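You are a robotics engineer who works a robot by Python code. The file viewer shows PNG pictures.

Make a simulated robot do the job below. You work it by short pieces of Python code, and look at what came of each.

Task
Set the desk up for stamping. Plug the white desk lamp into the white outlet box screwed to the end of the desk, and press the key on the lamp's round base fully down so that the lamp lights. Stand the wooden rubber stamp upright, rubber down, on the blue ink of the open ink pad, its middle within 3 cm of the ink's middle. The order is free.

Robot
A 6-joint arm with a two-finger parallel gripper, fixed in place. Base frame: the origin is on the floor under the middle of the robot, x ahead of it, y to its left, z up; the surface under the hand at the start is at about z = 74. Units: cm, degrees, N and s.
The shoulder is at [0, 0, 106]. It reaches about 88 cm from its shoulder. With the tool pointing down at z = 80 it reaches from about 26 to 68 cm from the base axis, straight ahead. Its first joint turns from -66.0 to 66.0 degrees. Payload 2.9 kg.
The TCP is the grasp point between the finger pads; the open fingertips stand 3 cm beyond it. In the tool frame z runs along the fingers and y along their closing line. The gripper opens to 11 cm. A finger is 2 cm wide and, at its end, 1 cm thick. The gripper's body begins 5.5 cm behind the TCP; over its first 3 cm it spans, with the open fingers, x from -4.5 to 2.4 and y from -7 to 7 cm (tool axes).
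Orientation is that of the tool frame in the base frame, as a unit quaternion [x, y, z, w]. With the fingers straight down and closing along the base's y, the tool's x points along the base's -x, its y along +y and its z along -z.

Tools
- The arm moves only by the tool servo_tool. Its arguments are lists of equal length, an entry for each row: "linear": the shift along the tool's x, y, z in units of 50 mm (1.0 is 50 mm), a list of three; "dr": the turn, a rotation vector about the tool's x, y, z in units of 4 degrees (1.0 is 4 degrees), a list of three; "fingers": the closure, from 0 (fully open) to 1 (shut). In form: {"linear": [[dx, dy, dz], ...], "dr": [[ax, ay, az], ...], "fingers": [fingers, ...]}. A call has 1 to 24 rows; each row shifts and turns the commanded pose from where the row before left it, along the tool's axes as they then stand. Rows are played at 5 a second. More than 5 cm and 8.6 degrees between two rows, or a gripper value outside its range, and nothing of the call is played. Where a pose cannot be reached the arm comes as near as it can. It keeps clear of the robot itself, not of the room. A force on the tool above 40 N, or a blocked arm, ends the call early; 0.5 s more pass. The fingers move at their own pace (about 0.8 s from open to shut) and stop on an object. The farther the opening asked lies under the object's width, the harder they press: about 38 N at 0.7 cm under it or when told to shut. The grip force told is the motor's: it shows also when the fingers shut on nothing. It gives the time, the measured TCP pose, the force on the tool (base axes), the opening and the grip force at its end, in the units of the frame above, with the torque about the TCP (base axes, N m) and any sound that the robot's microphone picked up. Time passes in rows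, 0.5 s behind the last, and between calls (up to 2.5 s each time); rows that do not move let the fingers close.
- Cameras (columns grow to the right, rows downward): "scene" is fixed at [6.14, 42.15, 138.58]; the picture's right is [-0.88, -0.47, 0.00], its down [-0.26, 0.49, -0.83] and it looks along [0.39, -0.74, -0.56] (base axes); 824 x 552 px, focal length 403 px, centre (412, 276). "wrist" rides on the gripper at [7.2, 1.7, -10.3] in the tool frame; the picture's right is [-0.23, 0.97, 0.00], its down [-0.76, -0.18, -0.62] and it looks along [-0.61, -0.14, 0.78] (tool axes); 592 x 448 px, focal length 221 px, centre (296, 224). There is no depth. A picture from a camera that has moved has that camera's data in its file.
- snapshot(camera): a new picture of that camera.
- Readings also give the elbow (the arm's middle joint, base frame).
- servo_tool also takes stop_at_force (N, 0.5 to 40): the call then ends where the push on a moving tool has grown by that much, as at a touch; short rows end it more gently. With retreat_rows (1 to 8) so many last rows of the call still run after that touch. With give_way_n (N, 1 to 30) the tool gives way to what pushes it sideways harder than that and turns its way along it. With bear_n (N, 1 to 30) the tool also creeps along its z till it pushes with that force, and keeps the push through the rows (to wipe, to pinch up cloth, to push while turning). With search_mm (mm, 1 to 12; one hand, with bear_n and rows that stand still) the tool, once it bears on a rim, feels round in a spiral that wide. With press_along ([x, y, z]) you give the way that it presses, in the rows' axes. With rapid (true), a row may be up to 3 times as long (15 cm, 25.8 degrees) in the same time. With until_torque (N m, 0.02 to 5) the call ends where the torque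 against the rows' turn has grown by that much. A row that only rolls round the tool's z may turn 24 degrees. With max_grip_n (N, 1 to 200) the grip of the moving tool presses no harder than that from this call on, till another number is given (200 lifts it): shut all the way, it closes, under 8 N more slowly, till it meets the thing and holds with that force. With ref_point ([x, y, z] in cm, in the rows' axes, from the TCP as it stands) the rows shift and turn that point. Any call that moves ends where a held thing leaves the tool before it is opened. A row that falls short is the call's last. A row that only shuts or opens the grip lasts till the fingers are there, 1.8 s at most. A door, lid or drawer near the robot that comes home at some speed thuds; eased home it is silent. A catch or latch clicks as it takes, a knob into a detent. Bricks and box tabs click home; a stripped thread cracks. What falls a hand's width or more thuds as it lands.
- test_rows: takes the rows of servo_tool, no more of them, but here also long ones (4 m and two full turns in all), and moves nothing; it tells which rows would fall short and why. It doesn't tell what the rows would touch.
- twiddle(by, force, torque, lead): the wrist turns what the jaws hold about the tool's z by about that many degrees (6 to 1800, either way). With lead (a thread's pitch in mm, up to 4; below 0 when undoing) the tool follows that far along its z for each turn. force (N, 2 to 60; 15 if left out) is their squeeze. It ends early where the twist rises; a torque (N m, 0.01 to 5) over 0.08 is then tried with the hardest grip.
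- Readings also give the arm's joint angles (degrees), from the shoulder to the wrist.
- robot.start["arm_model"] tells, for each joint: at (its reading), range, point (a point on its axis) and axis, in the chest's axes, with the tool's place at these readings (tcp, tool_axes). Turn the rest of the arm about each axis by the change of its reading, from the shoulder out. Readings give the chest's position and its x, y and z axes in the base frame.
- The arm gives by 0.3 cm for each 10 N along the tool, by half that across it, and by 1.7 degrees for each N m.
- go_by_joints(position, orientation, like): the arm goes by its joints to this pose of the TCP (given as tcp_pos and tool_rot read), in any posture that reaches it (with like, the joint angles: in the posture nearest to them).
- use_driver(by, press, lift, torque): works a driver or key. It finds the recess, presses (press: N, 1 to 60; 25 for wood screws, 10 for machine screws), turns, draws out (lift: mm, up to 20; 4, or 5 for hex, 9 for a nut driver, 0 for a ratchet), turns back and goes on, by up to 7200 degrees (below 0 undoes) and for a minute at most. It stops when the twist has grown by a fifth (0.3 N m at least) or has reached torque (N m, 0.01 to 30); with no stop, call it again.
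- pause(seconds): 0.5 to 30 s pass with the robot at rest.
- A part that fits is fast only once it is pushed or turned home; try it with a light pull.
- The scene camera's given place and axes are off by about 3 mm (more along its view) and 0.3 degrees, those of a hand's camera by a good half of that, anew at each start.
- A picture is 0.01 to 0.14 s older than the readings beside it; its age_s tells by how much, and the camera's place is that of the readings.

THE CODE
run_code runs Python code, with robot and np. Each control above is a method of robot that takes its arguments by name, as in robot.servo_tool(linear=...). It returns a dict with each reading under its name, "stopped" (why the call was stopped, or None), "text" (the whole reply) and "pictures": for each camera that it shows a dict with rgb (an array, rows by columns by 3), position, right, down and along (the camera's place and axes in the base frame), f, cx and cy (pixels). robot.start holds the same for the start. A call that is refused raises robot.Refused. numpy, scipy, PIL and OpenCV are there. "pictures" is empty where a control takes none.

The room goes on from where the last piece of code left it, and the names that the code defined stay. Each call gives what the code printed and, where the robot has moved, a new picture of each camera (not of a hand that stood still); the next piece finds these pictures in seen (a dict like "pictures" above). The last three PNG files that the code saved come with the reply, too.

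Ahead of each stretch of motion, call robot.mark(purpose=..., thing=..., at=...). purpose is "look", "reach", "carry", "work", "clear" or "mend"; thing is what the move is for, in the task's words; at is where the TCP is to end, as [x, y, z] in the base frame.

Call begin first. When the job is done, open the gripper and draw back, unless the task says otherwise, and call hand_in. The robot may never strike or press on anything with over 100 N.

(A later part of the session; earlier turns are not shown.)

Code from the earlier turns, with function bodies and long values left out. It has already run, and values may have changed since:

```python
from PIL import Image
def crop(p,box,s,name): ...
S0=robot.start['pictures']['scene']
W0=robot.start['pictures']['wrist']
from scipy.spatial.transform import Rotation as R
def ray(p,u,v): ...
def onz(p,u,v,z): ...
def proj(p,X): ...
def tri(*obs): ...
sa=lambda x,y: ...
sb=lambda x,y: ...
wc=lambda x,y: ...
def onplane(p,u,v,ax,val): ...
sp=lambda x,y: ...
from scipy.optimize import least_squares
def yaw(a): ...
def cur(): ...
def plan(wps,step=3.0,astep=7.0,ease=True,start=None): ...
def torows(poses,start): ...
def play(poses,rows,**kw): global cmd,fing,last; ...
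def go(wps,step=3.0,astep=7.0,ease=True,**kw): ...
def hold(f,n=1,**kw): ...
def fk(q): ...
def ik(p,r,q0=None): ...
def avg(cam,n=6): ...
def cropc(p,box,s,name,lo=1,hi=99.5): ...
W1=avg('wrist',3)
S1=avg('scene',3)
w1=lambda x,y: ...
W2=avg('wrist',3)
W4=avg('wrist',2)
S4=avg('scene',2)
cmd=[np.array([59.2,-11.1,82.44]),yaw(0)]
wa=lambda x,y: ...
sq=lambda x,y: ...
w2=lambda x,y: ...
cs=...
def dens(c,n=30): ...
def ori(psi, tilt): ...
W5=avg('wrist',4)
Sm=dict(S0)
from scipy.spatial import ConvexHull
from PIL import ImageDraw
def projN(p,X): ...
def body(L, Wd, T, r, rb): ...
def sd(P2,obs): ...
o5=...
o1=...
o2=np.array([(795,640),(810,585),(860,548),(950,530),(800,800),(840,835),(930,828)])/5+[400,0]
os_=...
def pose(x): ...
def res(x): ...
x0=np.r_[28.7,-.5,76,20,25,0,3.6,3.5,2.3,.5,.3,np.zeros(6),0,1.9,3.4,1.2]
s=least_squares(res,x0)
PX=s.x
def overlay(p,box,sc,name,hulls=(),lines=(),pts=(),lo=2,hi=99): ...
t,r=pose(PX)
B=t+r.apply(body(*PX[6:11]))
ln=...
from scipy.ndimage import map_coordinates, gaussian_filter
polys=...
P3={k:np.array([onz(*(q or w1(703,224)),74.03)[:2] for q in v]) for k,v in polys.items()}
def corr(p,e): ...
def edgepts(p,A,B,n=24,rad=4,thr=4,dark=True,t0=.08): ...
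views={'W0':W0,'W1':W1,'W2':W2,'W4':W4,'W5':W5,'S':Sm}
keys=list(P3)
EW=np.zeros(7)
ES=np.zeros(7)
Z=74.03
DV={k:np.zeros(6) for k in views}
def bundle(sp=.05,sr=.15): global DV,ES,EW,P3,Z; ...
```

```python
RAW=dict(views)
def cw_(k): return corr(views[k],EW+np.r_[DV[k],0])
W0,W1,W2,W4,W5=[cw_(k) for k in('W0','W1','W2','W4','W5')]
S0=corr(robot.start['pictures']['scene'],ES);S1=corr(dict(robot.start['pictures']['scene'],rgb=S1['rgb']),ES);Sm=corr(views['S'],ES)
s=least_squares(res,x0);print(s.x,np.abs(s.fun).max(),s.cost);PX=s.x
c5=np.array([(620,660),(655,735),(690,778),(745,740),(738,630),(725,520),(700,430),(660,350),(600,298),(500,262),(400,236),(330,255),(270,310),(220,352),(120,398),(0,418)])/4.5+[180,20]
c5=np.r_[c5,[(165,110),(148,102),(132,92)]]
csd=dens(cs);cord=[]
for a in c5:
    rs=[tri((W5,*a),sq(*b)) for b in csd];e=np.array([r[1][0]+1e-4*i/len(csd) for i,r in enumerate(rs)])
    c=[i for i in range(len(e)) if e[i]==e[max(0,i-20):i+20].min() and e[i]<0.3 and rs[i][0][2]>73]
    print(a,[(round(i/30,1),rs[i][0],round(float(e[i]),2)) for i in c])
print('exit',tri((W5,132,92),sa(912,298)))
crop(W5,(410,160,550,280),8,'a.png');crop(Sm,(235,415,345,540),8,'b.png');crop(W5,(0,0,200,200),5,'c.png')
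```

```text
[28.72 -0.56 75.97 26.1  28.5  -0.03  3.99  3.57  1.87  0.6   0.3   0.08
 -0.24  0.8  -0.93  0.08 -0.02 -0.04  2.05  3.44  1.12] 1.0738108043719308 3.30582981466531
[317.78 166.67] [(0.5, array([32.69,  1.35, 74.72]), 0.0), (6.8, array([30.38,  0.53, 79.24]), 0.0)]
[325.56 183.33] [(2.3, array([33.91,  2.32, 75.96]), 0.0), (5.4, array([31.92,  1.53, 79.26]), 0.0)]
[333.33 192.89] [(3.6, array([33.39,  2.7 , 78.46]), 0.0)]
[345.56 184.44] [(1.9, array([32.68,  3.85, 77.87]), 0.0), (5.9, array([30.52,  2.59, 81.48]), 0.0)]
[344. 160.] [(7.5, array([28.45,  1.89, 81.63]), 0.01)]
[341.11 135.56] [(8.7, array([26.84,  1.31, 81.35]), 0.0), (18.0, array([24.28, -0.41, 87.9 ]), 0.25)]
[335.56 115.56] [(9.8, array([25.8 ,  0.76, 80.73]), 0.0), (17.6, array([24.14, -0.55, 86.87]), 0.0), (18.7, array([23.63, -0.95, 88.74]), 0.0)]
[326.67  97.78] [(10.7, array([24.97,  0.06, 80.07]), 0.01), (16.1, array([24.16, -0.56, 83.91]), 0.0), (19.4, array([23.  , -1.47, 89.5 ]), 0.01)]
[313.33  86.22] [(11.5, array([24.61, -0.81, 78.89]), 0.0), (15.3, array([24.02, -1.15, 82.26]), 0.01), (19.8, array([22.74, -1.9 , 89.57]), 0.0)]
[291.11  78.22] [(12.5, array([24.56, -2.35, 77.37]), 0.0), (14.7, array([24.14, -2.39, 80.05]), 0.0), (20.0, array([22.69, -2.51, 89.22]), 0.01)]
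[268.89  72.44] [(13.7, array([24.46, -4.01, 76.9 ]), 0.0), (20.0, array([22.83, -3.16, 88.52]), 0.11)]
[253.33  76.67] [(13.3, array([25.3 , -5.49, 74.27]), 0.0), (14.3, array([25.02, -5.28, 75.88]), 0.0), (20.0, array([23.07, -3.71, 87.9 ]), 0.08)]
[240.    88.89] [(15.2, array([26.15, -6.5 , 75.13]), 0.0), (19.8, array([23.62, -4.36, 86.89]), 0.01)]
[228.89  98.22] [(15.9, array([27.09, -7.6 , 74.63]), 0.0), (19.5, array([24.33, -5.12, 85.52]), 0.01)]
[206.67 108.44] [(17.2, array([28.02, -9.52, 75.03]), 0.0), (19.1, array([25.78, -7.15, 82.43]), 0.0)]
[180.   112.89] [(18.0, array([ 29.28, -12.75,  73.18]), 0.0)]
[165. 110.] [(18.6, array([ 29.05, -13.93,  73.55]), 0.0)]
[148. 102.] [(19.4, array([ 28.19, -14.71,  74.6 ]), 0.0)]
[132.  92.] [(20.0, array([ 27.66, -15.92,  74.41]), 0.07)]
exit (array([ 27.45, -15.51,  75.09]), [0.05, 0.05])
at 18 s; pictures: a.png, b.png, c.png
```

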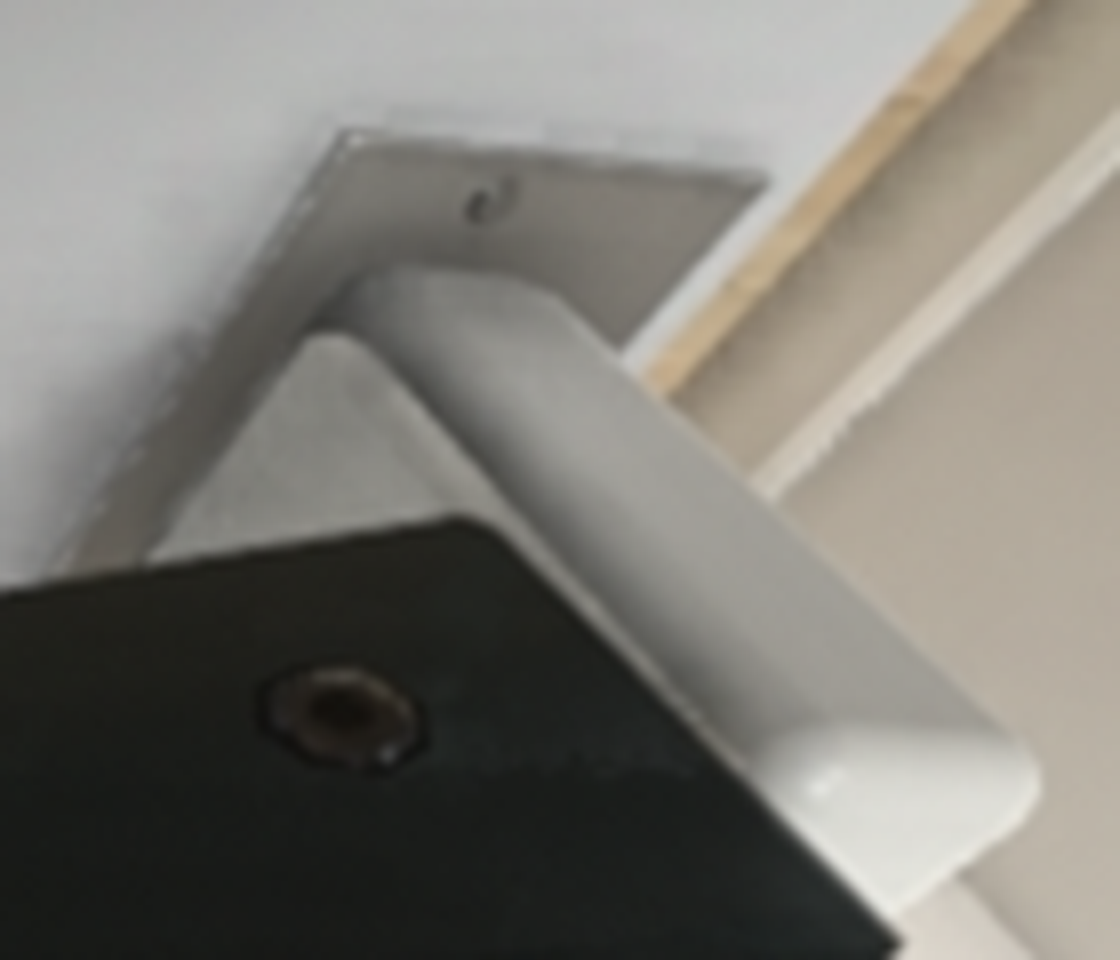

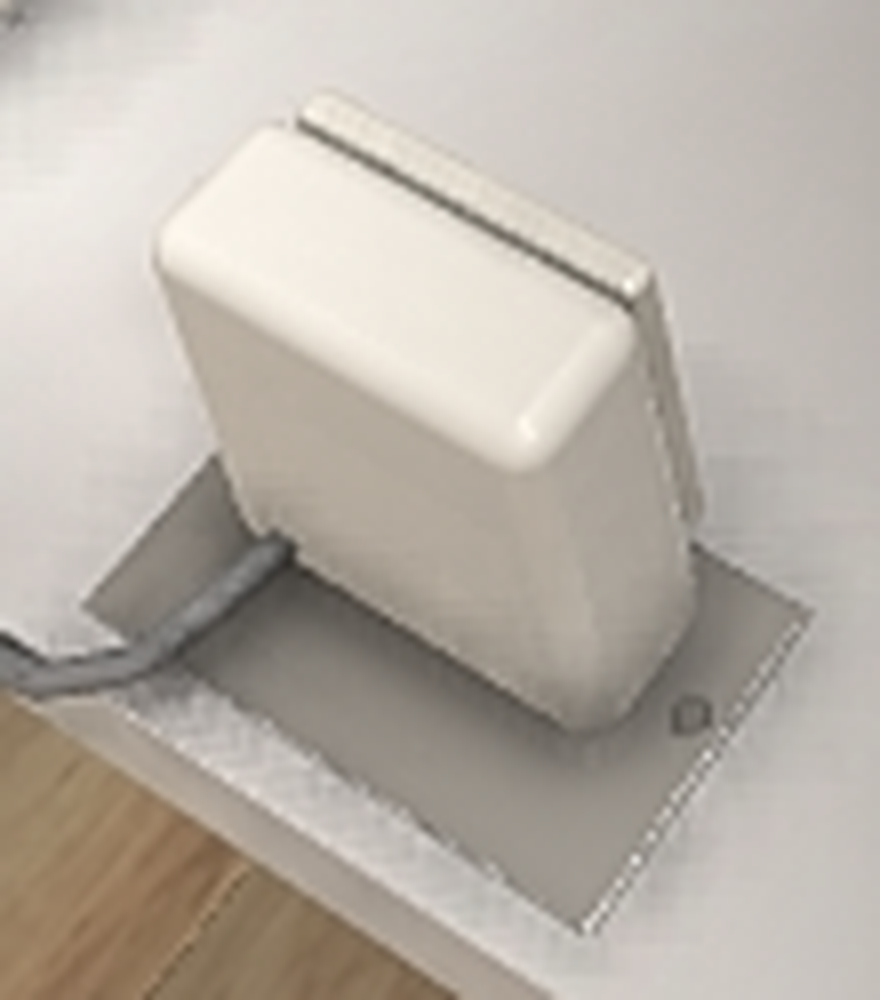

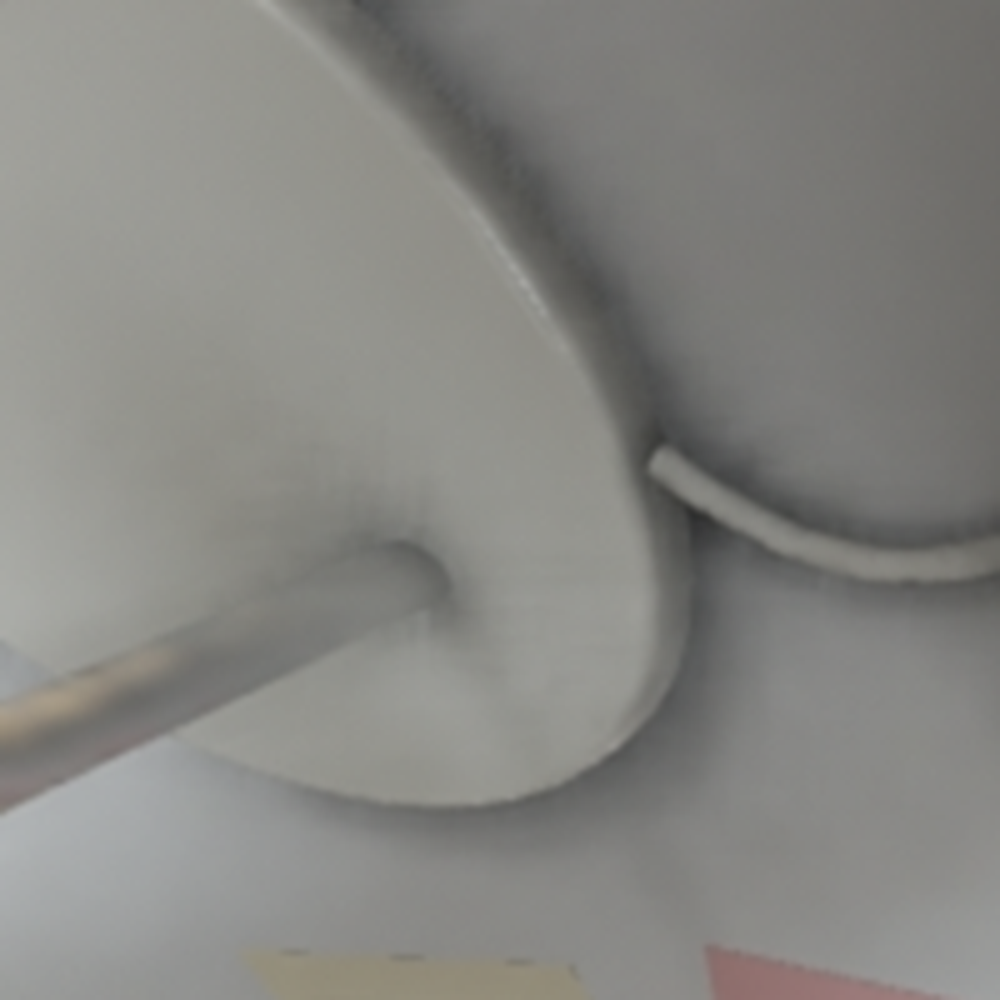

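```python
sk=lambda x,y:(Sm,235+x/8,415+y/8);w5=lambda x,y:(W5,410+x/8,160+y/8)
print('plate',tri(sk(815,608),w5(343,127)),tri(sk(587,936),w5(770,175)),onz(*sk(80,606),74.1),onz(W0,528.6,87.6,74.1),onz(*w1(810,558),74.1))
print('face corner',tri(sk(705,515),w5(310,333),(W0,563,17.5)),tri((W0,541,75.5),w1(848,573)))
for y in (17.2,17.5,17.8):
    print(y,'holes',onplane(W0,575.8,41,1,y),onplane(W0,569.8,55.4,1,y),'top',onplane(*sk(325,85),1,y),onplane(*sk(655,265),1,y),'bot',onplane(W0,541,75.5,1,y),onplane(W0,563,17.5,1,y))
p,r=cur()
ln=[p+r.apply([[1,s_*2.5,-3],[1,s_*2.5,3],[1,s_*3.5,3],[-1,s_*3.5,3],[-1,s_*2.5,3],[1,s_*2.5,3],[-1,s_*2.5,3],[-1,s_*2.5,-3]]) for s_ in(-1,1)]
overlay(W5,(190,140,410,280),6,'a.png',[],ln,lo=0,hi=60)
tP,rP=pose(PX);RG=ori(26.1,9)
tipG=tP+rP.apply([0.55,0,0.78]);PG=tipG-3*RG.apply([0,0,1]);print(PG,ik(PG,RG))
# plug at the socket: c=-z, back=-y
rS=R.from_matrix(np.c_[[0,0,-1],[1,0,0],[0,-1,0]]);print(np.linalg.det(rS.as_matrix()))
def tool_for(t,r): return t+r.apply(rP.inv().apply(PG-tP)),r*rP.inv()*RG
for y in (12,17.4):
    a,b=tool_for(np.array([39.1,y,79.8]),rS);print(a,b.apply([0,0,1]),ik(a,b,[0,45,0,110,-50,20,80]))
```

```text
plate (array([32.48, 17.2 , 74.16]), [0.03, 0.03]) (array([32.56, 24.06, 74.14]), [0.02, 0.02]) [45.55 24.02 74.1 ] [45.45 17.28 74.1 ] [45.51 17.15 74.1 ]
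face corner (array([34.9 , 17.33, 75.79]), [0.02, 0.05, 0.04]) (array([43.26, 17.41, 75.59]), [0.08, 0.08])
17.2 holes [38.04 17.2  79.88] [39.95 17.2  79.9 ] top [43.07 17.2  84.06] [34.95 17.2  83.97] bot [43.17 17.2  75.96] [34.84 17.2  75.96]
17.5 holes [38.1  17.5  79.56] [40.03 17.5  79.58] top [42.63 17.5  84.72] [34.6  17.5  84.63] bot [43.27 17.5  75.61] [34.88 17.5  75.62]
17.8 holes [38.17 17.8  79.24] [40.11 17.8  79.27] top [42.18 17.8  85.37] [34.25 17.8  85.29] bot [43.37 17.8  75.27] [34.92 17.8  75.28]
[29.07 -0.39 79.36] (array([  4.9 ,  43.43,   0.  , 143.79,  -4.78, -14.9 , -31.93]), 2.9080702411128606e-14)
1.0
[39.1   8.84 81.08] [ 0.    0.79 -0.61] (array([ 17.21,  60.12,   0.  , 113.37, -52.66,  17.57,  84.66]), 2.539902156759981e-12)
[39.1  14.24 81.08] [ 0.    0.79 -0.61] (array([  9.53,  59.94,   0.  , 114.67, -52.81,  10.81,  88.51]), 7.393670665742765e-14)
at 18 s; pictures: a.png
```

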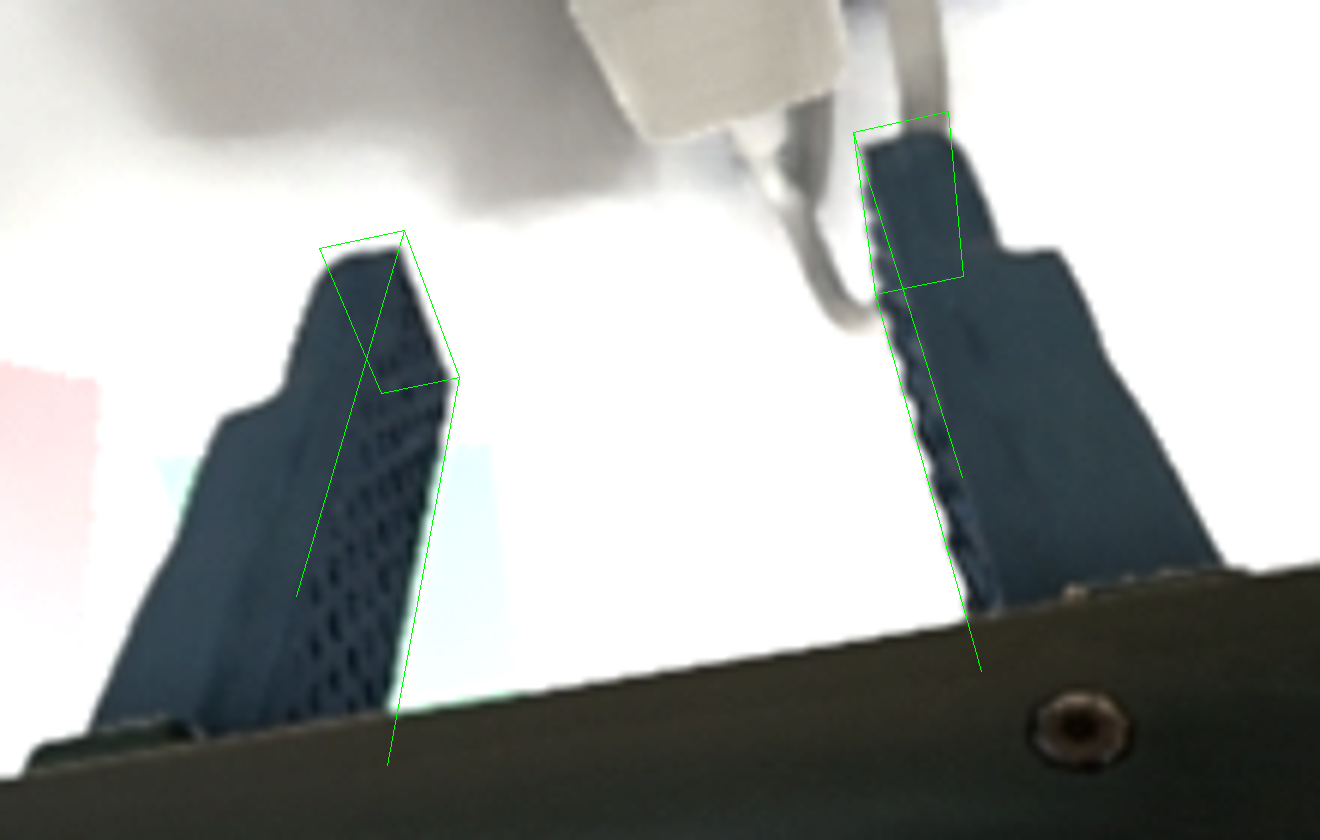

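```python
RG=ori(26.1,11);tz=RG.apply([0,0,1]);wv_=rP.apply([0,1,0])
tipG=tP+rP.apply([0.55,0,0.75]);PG=tipG-3*tz;print(PG,ik(PG,RG))
wps=[(PG-5.8*tz-1.6*wv_,ori(24,8),0.57),(PG-4.0*tz-1.4*wv_,ori(26.1,10),0.57),(PG-2.5*tz,RG,0.57)]
poses,rows=plan(wps,step=1.0)
for p,r,f in poses: print(p+3*r.apply([0,0,1]),ik(p,r)[0])
t=robot.test_rows(**rows)['text'];print(t)
if 'every row' in t:
    play(poses,rows)
    W6=corr(avg('wrist',3),EW);B=tP+rP.apply(body(*PX[6:11]));overlay(W6,(200,40,420,250),4.5,'a.png',[B])
    S6=corr(avg('scene',3),ES);overlay(S6,(360,360,450,450),10,'b.png',[B])
```

```text
[28.96 -0.44 79.31] (array([  6.15,  43.9 ,   0.  , 144.97,  -6.15, -18.11, -33.7 ]), 3.6539207301353605e-14)
[29.48 -1.68 83.25] [  5.29  28.67   0.   142.57  -2.12   4.48 -25.82]
[29.17 -2.04 82.74] [  6.98  29.51   0.   143.99  -3.05   1.09 -28.99]
[29.06 -2.19 81.98] [  8.6   31.07   0.   145.26  -4.35  -3.12 -32.65]
[29.22 -2.05 81.08] [  9.02  33.16   0.   145.45  -5.12  -6.12 -34.36]
[29.36 -1.78 80.22] [  9.15  35.19   0.   145.64  -5.85  -9.01 -35.75]
[29.29 -1.29 79.51] [  8.36  36.81   0.   145.97  -6.03 -11.4  -35.22]
[29.15 -0.74 79.04] [  7.36  37.9    0.   146.41  -6.11 -13.3  -34.41]
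[29.05 -0.4  78.82] [  6.73  38.43   0.   146.7   -6.13 -14.33 -33.87]
every row is in reach
time: 20.2
tcp_pos: [28.61, -0.61, 81.73]
tool_rot: [-0.223, 0.97, 0.021, 0.094]
force: [0.3, -0.2, -0.1]
ft_torque: [-0.01, 0.01, -0.01]
width: 4.67
grip_force: 0.0
joint angles: [6.8, 38.8, 0.0, 146.8, -6.2, -15.0, -33.8]
elbow: [25.4, -3.22, 132.63]
joints allow a turn about the tool's z of: [200.0, -130.0]
chest position: [-0.02, -0.03, 105.91]
chest axes: [[1.0, 0.0, 0.0], [0.0, 1.0, 0.0], [0.0, 0.0, 1.0]]
at 20 s; pictures: scene, wrist, a.png, b.png
```

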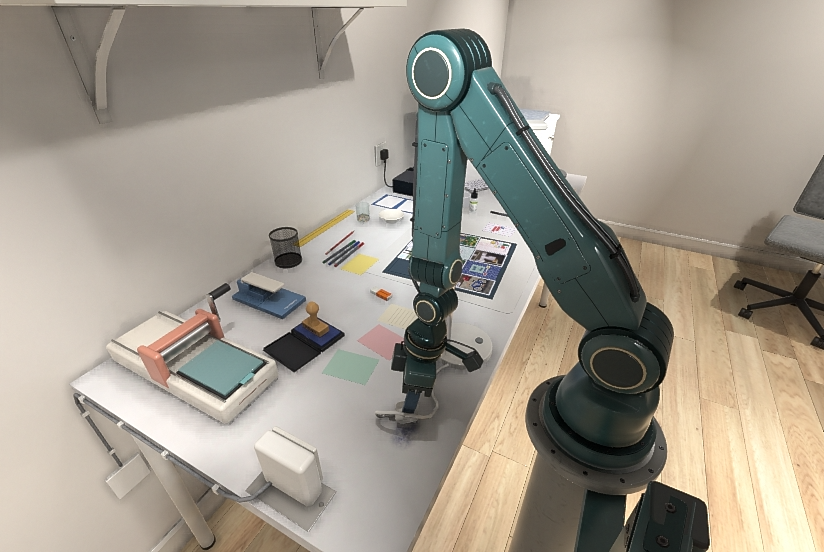

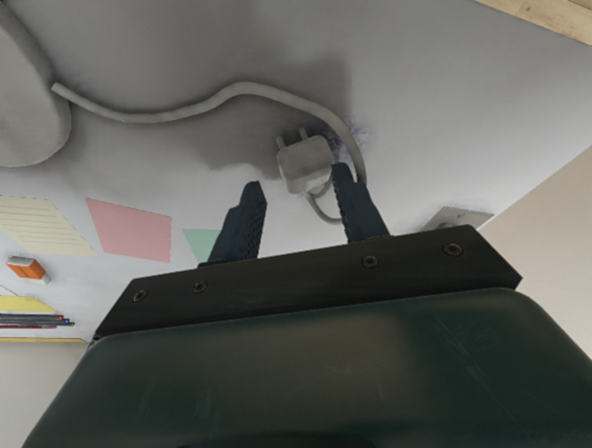

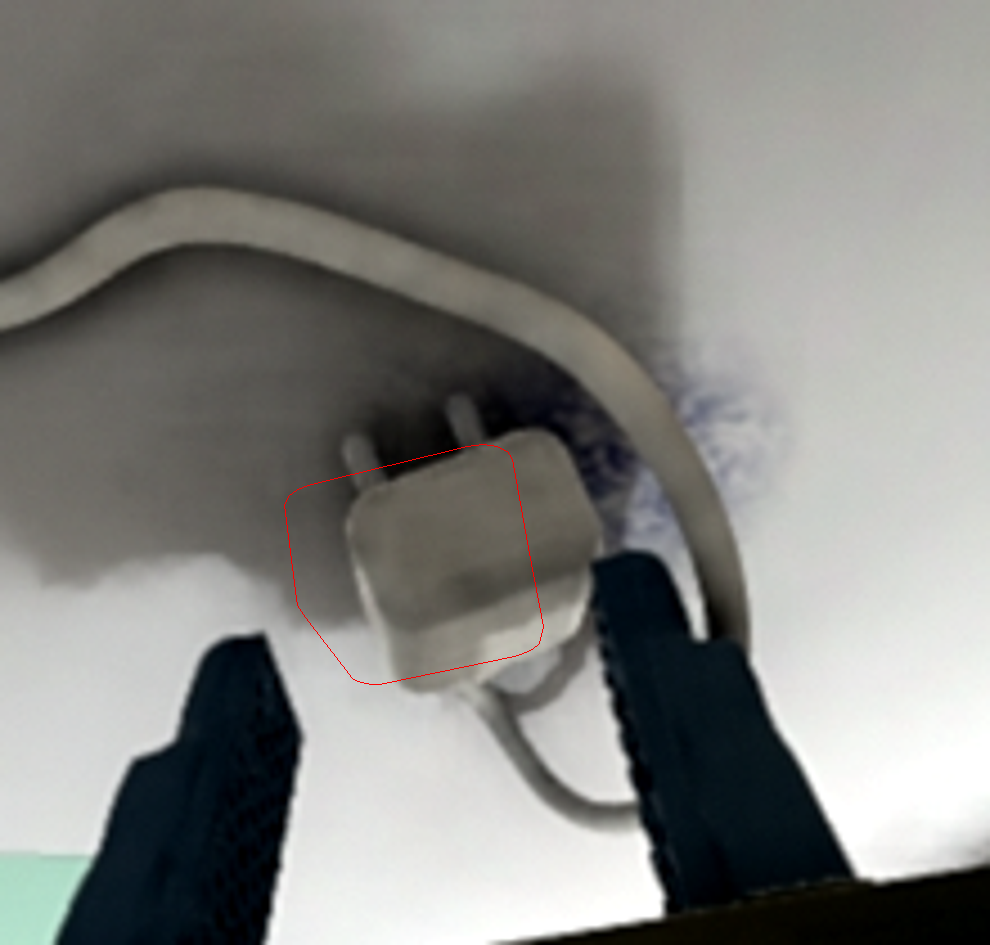

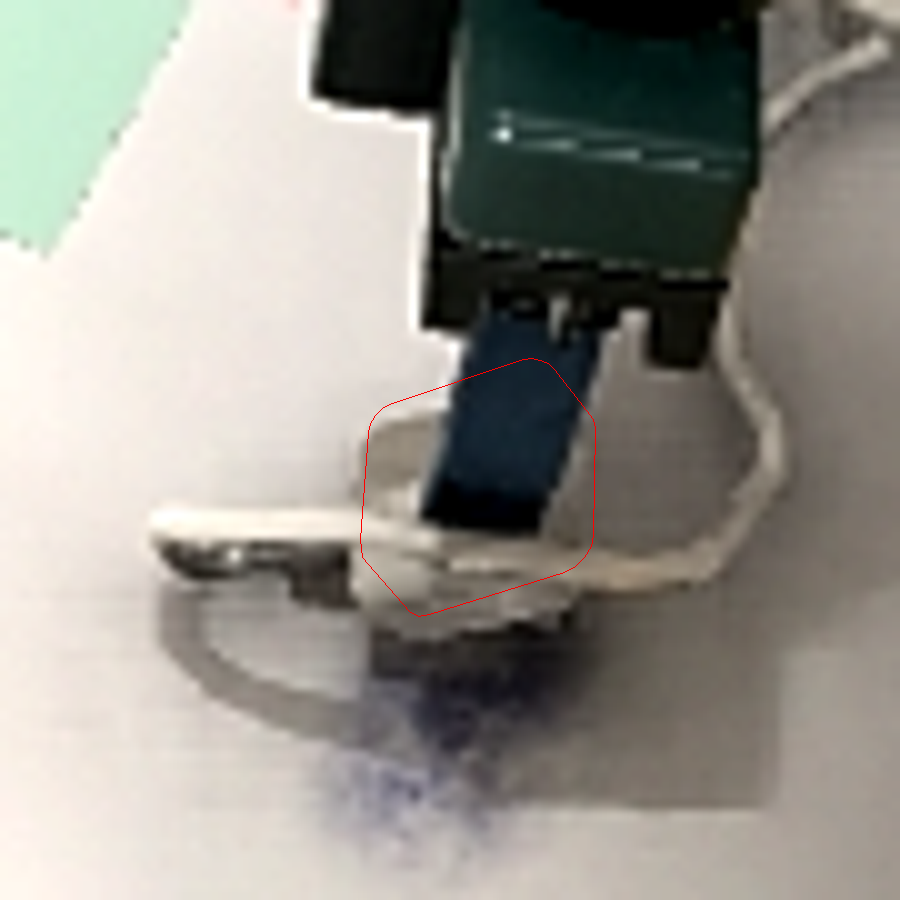

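```python
cropc(W6,(260,115,360,215),10,'a.png',2,99)
```

```text
at 20 s; pictures: a.png
```

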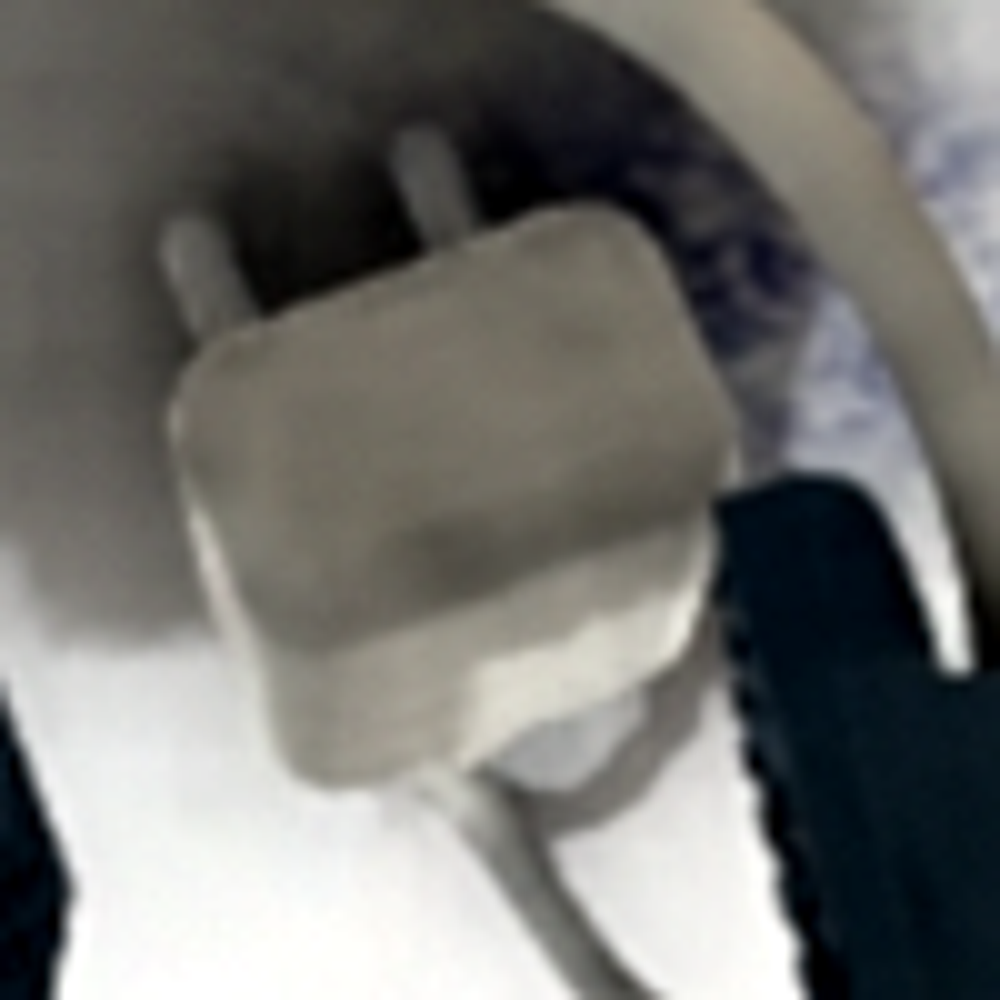

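```python
o6=np.array([(175,400),(210,345),(340,290),(520,218),(590,200),(650,235),(700,335),(738,430),(715,570),(675,660),(560,715),(390,782),(325,788),(280,755),(235,660),(190,540)])/10+[260,115]
pins6=np.array([(195,248),(425,155)])/10+[260,115]
os6=np.array([(440,415),(365,440),(355,570),(385,625),(430,637),(520,618),(570,600)])/10+[360,360]
DIM=PX[6:11].copy();PL=2.0
def res6(x):
    t,r=pose(x);B=t+r.apply(body(*DIM));tips=t+r.apply([[0,-.95,-PL+.2],[0,.95,-PL+.2]])
    return np.r_[sd(projN(W6,B),o6),(projN(W6,tips)-pins6).ravel(),.6*sd(projN(S6,B),os6),(tips[:,2].min()-74.12)/.15]
s=least_squares(res6,PX[:6]+[0,.5,0,0,0,-15]);print(s.x,s.fun);X6=s.x
t6,r6=pose(X6);B=t6+r6.apply(body(*DIM));p,r=cur()
Bt=r.inv().apply(B-p);print('in tool',Bt.min(0),Bt.max(0),Bt[Bt[:,1].argmax()])
print((r.inv()*r6).as_matrix())
pinl=lambda t,r:[t+r.apply([[0,s_*.95,0],[0,s_*.95,-PL]]) for s_ in(-1,1)]
print(pinl(t6,r6))
overlay(W6,(260,115,360,215),9,'a.png',[B],pinl(t6,r6))
```

```text
[ 28.43   0.02  76.13  18.06  29.41 -17.69] [-1.41  0.43  0.43  0.32 -0.39 -0.45 -0.37 -0.13  0.4   1.15  1.47  1.19
  0.04 -0.14  0.28  0.3   0.55  1.87  0.77  1.75 -0.03  0.26  0.21  0.12
 -0.5  -0.53 -0.76  1.78]
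in tool [-1.71 -1.24  2.67] [2.55 2.91 7.14] [1.12 2.91 3.94]
[[-0.75  0.07 -0.65]
 [-0.12  0.96  0.24]
 [ 0.65  0.26 -0.72]]
[array([[28.84, -0.8 , 76.38],
       [28.14, -1.67, 74.72]]), array([[28.01,  0.84, 75.88],
       [27.31, -0.03, 74.22]])]
at 20 s; pictures: a.png
```

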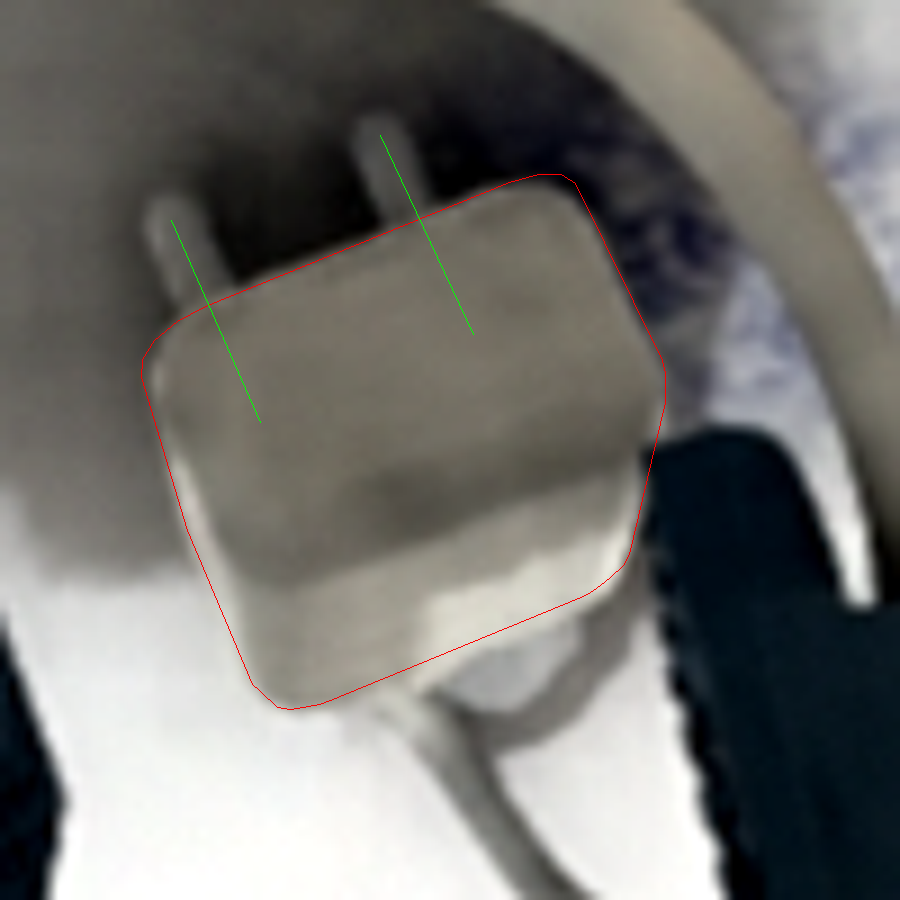

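```python
p6,r6t=cur()
def intool(W,p,r):
    q=dict(W);q['position']=r.inv().apply(W['position']-p)
    for k in('right','down','along'):q[k]=r.inv().apply(W[k])
    return q
T6=intool(W6,p6,r6t);print(T6['position'])
for a in [(592,562),(650,552),(668,570),(693,640),(742,642),(770,710),(858,880)]:
    print('finger',onplane(T6,200+a[0]/4.5,40+a[1]/4.5,0,0.9))
for a in [(263,633),(302,740)]: print('left inner',onplane(T6,200+a[0]/4.5,40+a[1]/4.5,1,-2.36))
c6=np.array([(500,725),(550,795),(620,815),(728,620),(712,530),(675,450),(620,375),(540,320),(430,272),(310,230),(200,214),(100,252),(0,310)])/4.5+[200,40]
s6=dens(np.array([(330,560),(200,565),(158,525),(250,522),(360,532),(450,555),(560,568),(640,572),(715,562),(755,500),(778,450),(740,370),(730,280)],float))/10+[360,360]
for a in c6:
    rs=[tri((W6,*a),(S6,*b)) for b in s6];e=np.array([r[1][0]+1e-4*i/len(s6) for i,r in enumerate(rs)])
    c=[i for i in range(len(e)) if e[i]==e[max(0,i-20):i+20].min() and e[i]<0.3 and rs[i][0][2]>73]
    print(a,[(round(i/30,1),rs[i][0],r6t.inv().apply(rs[i][0]-p6)) for i in c])
```

```text
[  7.22   1.74 -10.38]
finger [0.9  2.64 3.23]
finger [0.9  3.45 3.14]
finger [0.9  3.58 2.47]
finger [0.9  3.52 0.48]
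finger [0.9  4.04 0.21]
finger [ 0.9   3.97 -1.29]
finger [ 0.9   3.99 -4.02]
left inner [ 0.9  -2.36  3.25]
left inner [-1.05 -2.36  3.19]
[311.11 201.11] [(1.1, array([33.62,  2.4 , 74.99]), array([-4.42,  0.52,  7.73])), (3.1, array([32.47,  1.95, 76.27]), array([-3.46,  0.63,  6.24]))]
[322.22 216.67] [(1.9, array([33.63,  3.29, 76.87]), array([-5.18,  1.32,  5.96]))]
[337.78 221.11] [(1.5, array([32.66,  4.22, 78.12]), array([-4.95,  2.58,  4.64])), (2.7, array([32.01,  3.87, 78.73]), array([-4.35,  2.55,  3.9 ]))]
[361.78 177.78] [(5.5, array([26.68,  3.09, 80.06]), array([0.44, 4.17, 1.61])), (11.3, array([23.67,  0.48, 84.55]), array([ 3.36,  3.14, -3.53]))]
[358.22 157.78] [(6.2, array([25.63,  2.44, 79.75]), array([1.7 , 4.05, 1.68])), (10.8, array([23.47,  0.46, 83.68]), array([ 3.71,  3.21, -2.72]))]
[350. 140.] [(6.9, array([24.95,  1.75, 79.29]), array([2.69, 3.72, 1.95])), (10.5, array([23.28,  0.25, 82.83]), array([ 4.12,  3.1 , -1.93]))]
[337.78 123.33] [(7.5, array([24.44,  0.93, 78.75]), array([3.59, 3.21, 2.33])), (10.2, array([23.18, -0.1 , 81.86]), array([ 4.55,  2.82, -1.02]))]
[320.   111.11] [(7.8, array([24.37,  0.01, 77.82]), array([4.22, 2.42, 3.15])), (9.9, array([23.32, -0.66, 80.68]), array([4.9 , 2.27, 0.12]))]
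[295.56 100.44] [(8.0, array([24.68, -1.24, 76.21]), array([4.8 , 1.16, 4.68])), (9.1, array([23.98, -1.49, 78.22]), array([5.14, 1.24, 2.58]))]
[268.89  91.11] [(8.0, array([25.3 , -2.85, 73.93]), array([ 5.38, -0.57,  6.9 ]))]
[244.44  87.56] [(9.8, array([24.85, -4.32, 75.55]), array([ 6.1 , -1.69,  5.11]))]
[222.22  96.  ] [(10.5, array([25.81, -5.71, 75.01]), array([ 5.95, -3.36,  5.69]))]
[200.   108.89] [(11.4, array([26.95, -7.16, 74.96]), array([ 5.57, -5.16,  5.81]))]
at 20 s; pictures: none, as the robot has not moved
```

```python
F0=cmd[0]+RG.apply([0,2.34,3.0])
def byF(dy,dz,lean,op):
    r=RG*R.from_euler('x',-lean,degrees=True)
    return (F0+RG.apply([0,dy,dz])-r.apply([0,op/2,3.0]),r,1-op/11)
wps=[byF(0.7,0.2,18,5.6),byF(0.9,1.2,16,5.6),byF(0.45,2.45,0,5.6)]
print((RG.inv()*wps[0][1]).apply([0,0,1]))
poses,rows=plan(wps,step=0.6,astep=4)
for p,r,f in poses: print(RG.inv().apply(p+r.apply([0,(1-f)*5.5,3])-F0),round(f,2),ik(p,r)[0])
t=robot.test_rows(**rows)['text'];print(t)
if 'every row' in t:
    play(poses,rows,stop_at_force=6)
    W7=corr(avg('wrist',3),EW);B=tP+rP.apply(body(*DIM));overlay(W7,(230,110,390,260),6,'a.png',[B],pinl(tP,rP))
    S7=corr(avg('scene',3),ES);overlay(S7,(360,360,450,450),10,'b.png',[B])
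```

```text
[0.   0.31 0.95]
[-0.01  0.03 -0.03] 0.56 [  8.17  38.55   0.   146.1   -7.54 -12.86 -35.57]
[-0.02  0.08 -0.06] 0.55 [ 10.65  38.96   0.   144.9  -10.   -10.11 -38.37]
[-0.03  0.19 -0.04] 0.54 [ 13.56  39.85   0.   143.21 -12.97  -6.46 -41.48]
[-0.04  0.34  0.02] 0.52 [ 16.08  41.05   0.   141.42 -15.65  -2.87 -44.  ]
[-0.03  0.52  0.11] 0.51 [ 18.29  42.5    0.   139.56 -18.11   0.68 -46.04]
[0.   0.7  0.24] 0.49 [ 20.07  44.01   0.   137.83 -20.16   3.79 -47.56]
[0.01 0.82 0.89] 0.49 [ 19.06  44.83   0.   138.2  -19.44   1.47 -47.06]
[-0.    0.88  1.33] 0.49 [ 17.6   44.95   0.   139.08 -18.15  -1.42 -46.  ]
[-0.02  0.82  1.67] 0.49 [ 15.18  44.48   0.   140.68 -15.7   -5.69 -43.86]
[-0.02  0.74  1.97] 0.49 [ 12.56  44.12   0.   142.16 -13.01  -9.84 -41.23]
[-0.02  0.62  2.22] 0.49 [  9.72  43.89   0.   143.55 -10.03 -13.8  -38.07]
[-0.01  0.52  2.38] 0.49 [  7.44  43.8    0.   144.51  -7.56 -16.6  -35.32]
[-0.    0.45  2.45] 0.49 [  6.18  43.79   0.   145.    -6.15 -18.03 -33.72]
every row is in reach
time: 23.3
tcp_pos: [28.83, -0.55, 79.29]
tool_rot: [-0.224, 0.97, 0.022, 0.095]
force: [-0.5, -0.2, -0.5]
ft_torque: [-0.01, -0.02, -0.01]
width: 5.5
grip_force: 0.0
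joint angles: [6.6, 44.0, 0.0, 145.0, -6.4, -18.3, -34.3]
elbow: [27.49, -3.16, 130.37]
joints allow a turn about the tool's z of: [200.0, -130.0]
chest position: [-0.02, -0.03, 105.91]
chest axes: [[1.0, 0.0, 0.0], [0.0, 1.0, 0.0], [0.0, 0.0, 1.0]]
at 23 s; pictures: scene, wrist, a.png, b.png
```

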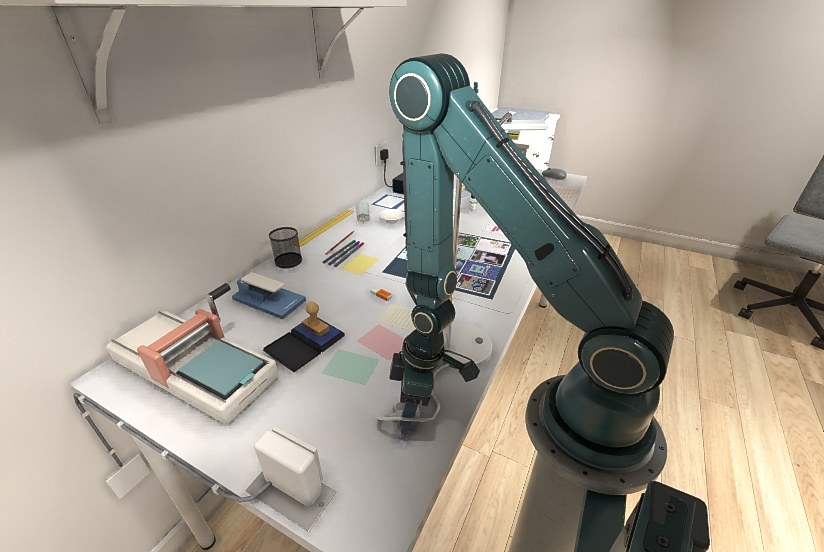

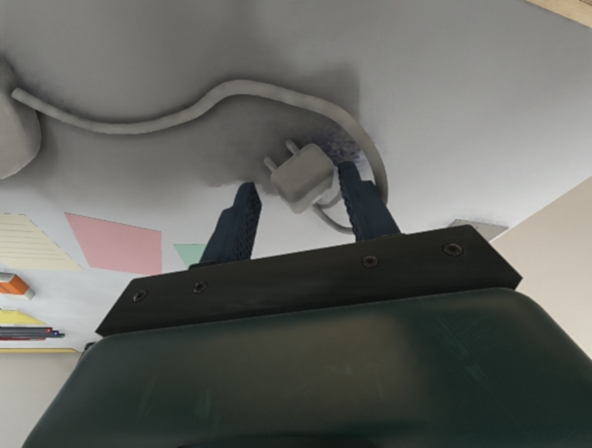

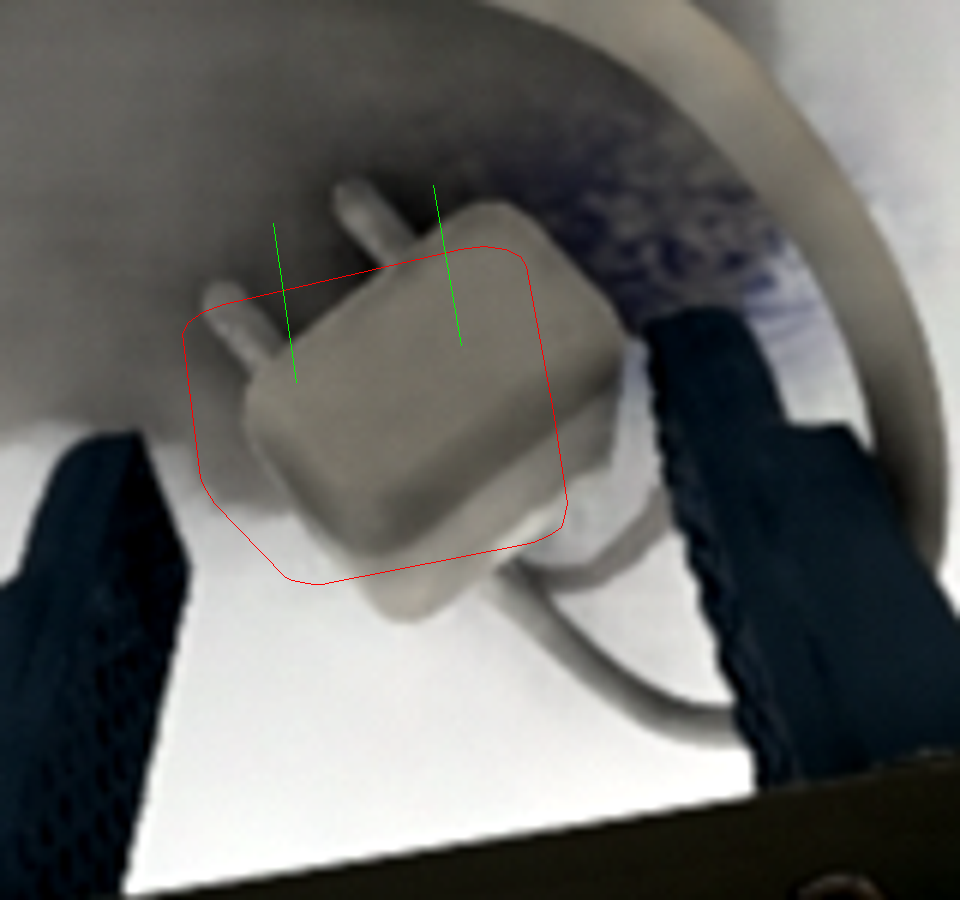

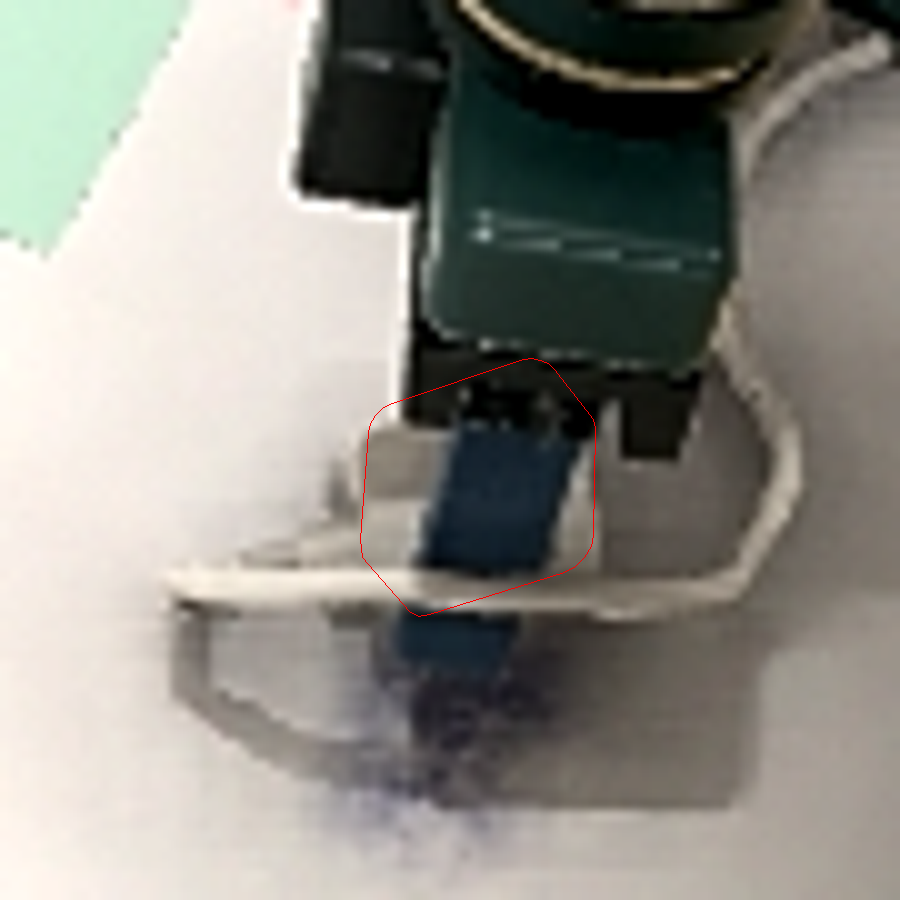

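```python
o7=np.array([(243,410),(262,365),(330,312),(420,245),(470,207),(510,205),(570,268),(624,330),(610,460),(545,532),(470,588),(410,624),(380,605),(320,540),(270,465)])/6+[230,110]
pins7=np.array([(226,305),(358,203)])/6+[230,110]
os7=np.array([(352,440),(380,425),(600,500),(598,560)])/10+[360,360]
def res7(x):
    D=x[12:17];pl=x[17];out=[]
    for xx,W,o,pn,S,os2 in[(x[:6],W7,o7,pins7,S7,os7),(x[6:12],W6,o6,pins6,S6,os6)]:
        t,r=pose(xx);B=t+r.apply(body(*D));tips=t+r.apply([[x[24],-.95,-pl+.2],[x[24],.95,-pl+.2]])
        out+=[sd(projN(W,B),o),(projN(W,tips)-pn).ravel(),.4*sd(projN(S,B),os2),[(tips[:,2].min()-74.12)/.15]]
    out.append(res(np.r_[x[18:24],D,x[25:31],x[24],pl,x[31:33]]))
    return np.concatenate(out)
s=least_squares(res7,np.r_[X6+[0,0,0,-5,0,-15],X6,DIM,2.0,PX[:6],0,np.zeros(6),3.44,1.12]);print(s.x,s.cost,s.fun[:52]);X7=s.x[:6];DIM=s.x[12:17];PL=s.x[17]
t7,r7=pose(X7);B=t7+r7.apply(body(*DIM));p,r=cur()
Bt=r.inv().apply(B-p);print('in tool',Bt[Bt[:,1].argmin()],Bt[Bt[:,1].argmax()],'lowest',B[B[:,2].argmin()])
print((r.inv()*r7).as_matrix(),r.inv().apply(t7-p));print(r7.as_matrix())
overlay(W7,(230,110,390,260),6,'a.png',[B],pinl(t7,r7))
```

```text
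[ 28.77  -0.35  76.02  23.43  27.31 -30.81  28.5    0.04  76.    16.27
  28.31 -18.42   3.99   3.53   2.01   0.63   0.36   2.14  28.68  -0.57
  75.96  26.14  29.08   0.28  -0.05  -0.18  -0.23   0.39  -0.91  -0.03
   0.01   3.43   1.19] 8.144761929924137 [-0.38  0.6   0.24 -0.27 -0.23 -0.49 -0.52  0.45 -0.53  0.72  0.22  0.1
 -0.72  0.13 -0.11  0.46  0.14 -0.06  0.28  0.17  0.1   0.43 -0.02  0.04
 -0.69  0.06  0.07  0.33 -0.18 -0.16 -0.08 -0.27  0.29  0.33  0.24  0.19
 -0.71 -0.16  0.27  0.57 -0.02 -0.12  0.07  0.36  0.05  0.04 -0.16 -0.
 -0.32 -0.47 -0.45  0.09]
in tool [-0.96 -1.38  3.34] [1.07 2.64 1.78] lowest [29.36  1.39 74.47]
[[-0.78  0.28 -0.56]
 [-0.04  0.87  0.49]
 [ 0.62  0.41 -0.67]] [0.6  0.21 3.22]
[[ 0.82 -0.56  0.16]
 [ 0.35  0.69  0.63]
 [-0.46 -0.46  0.76]]
at 23 s; pictures: a.png
```

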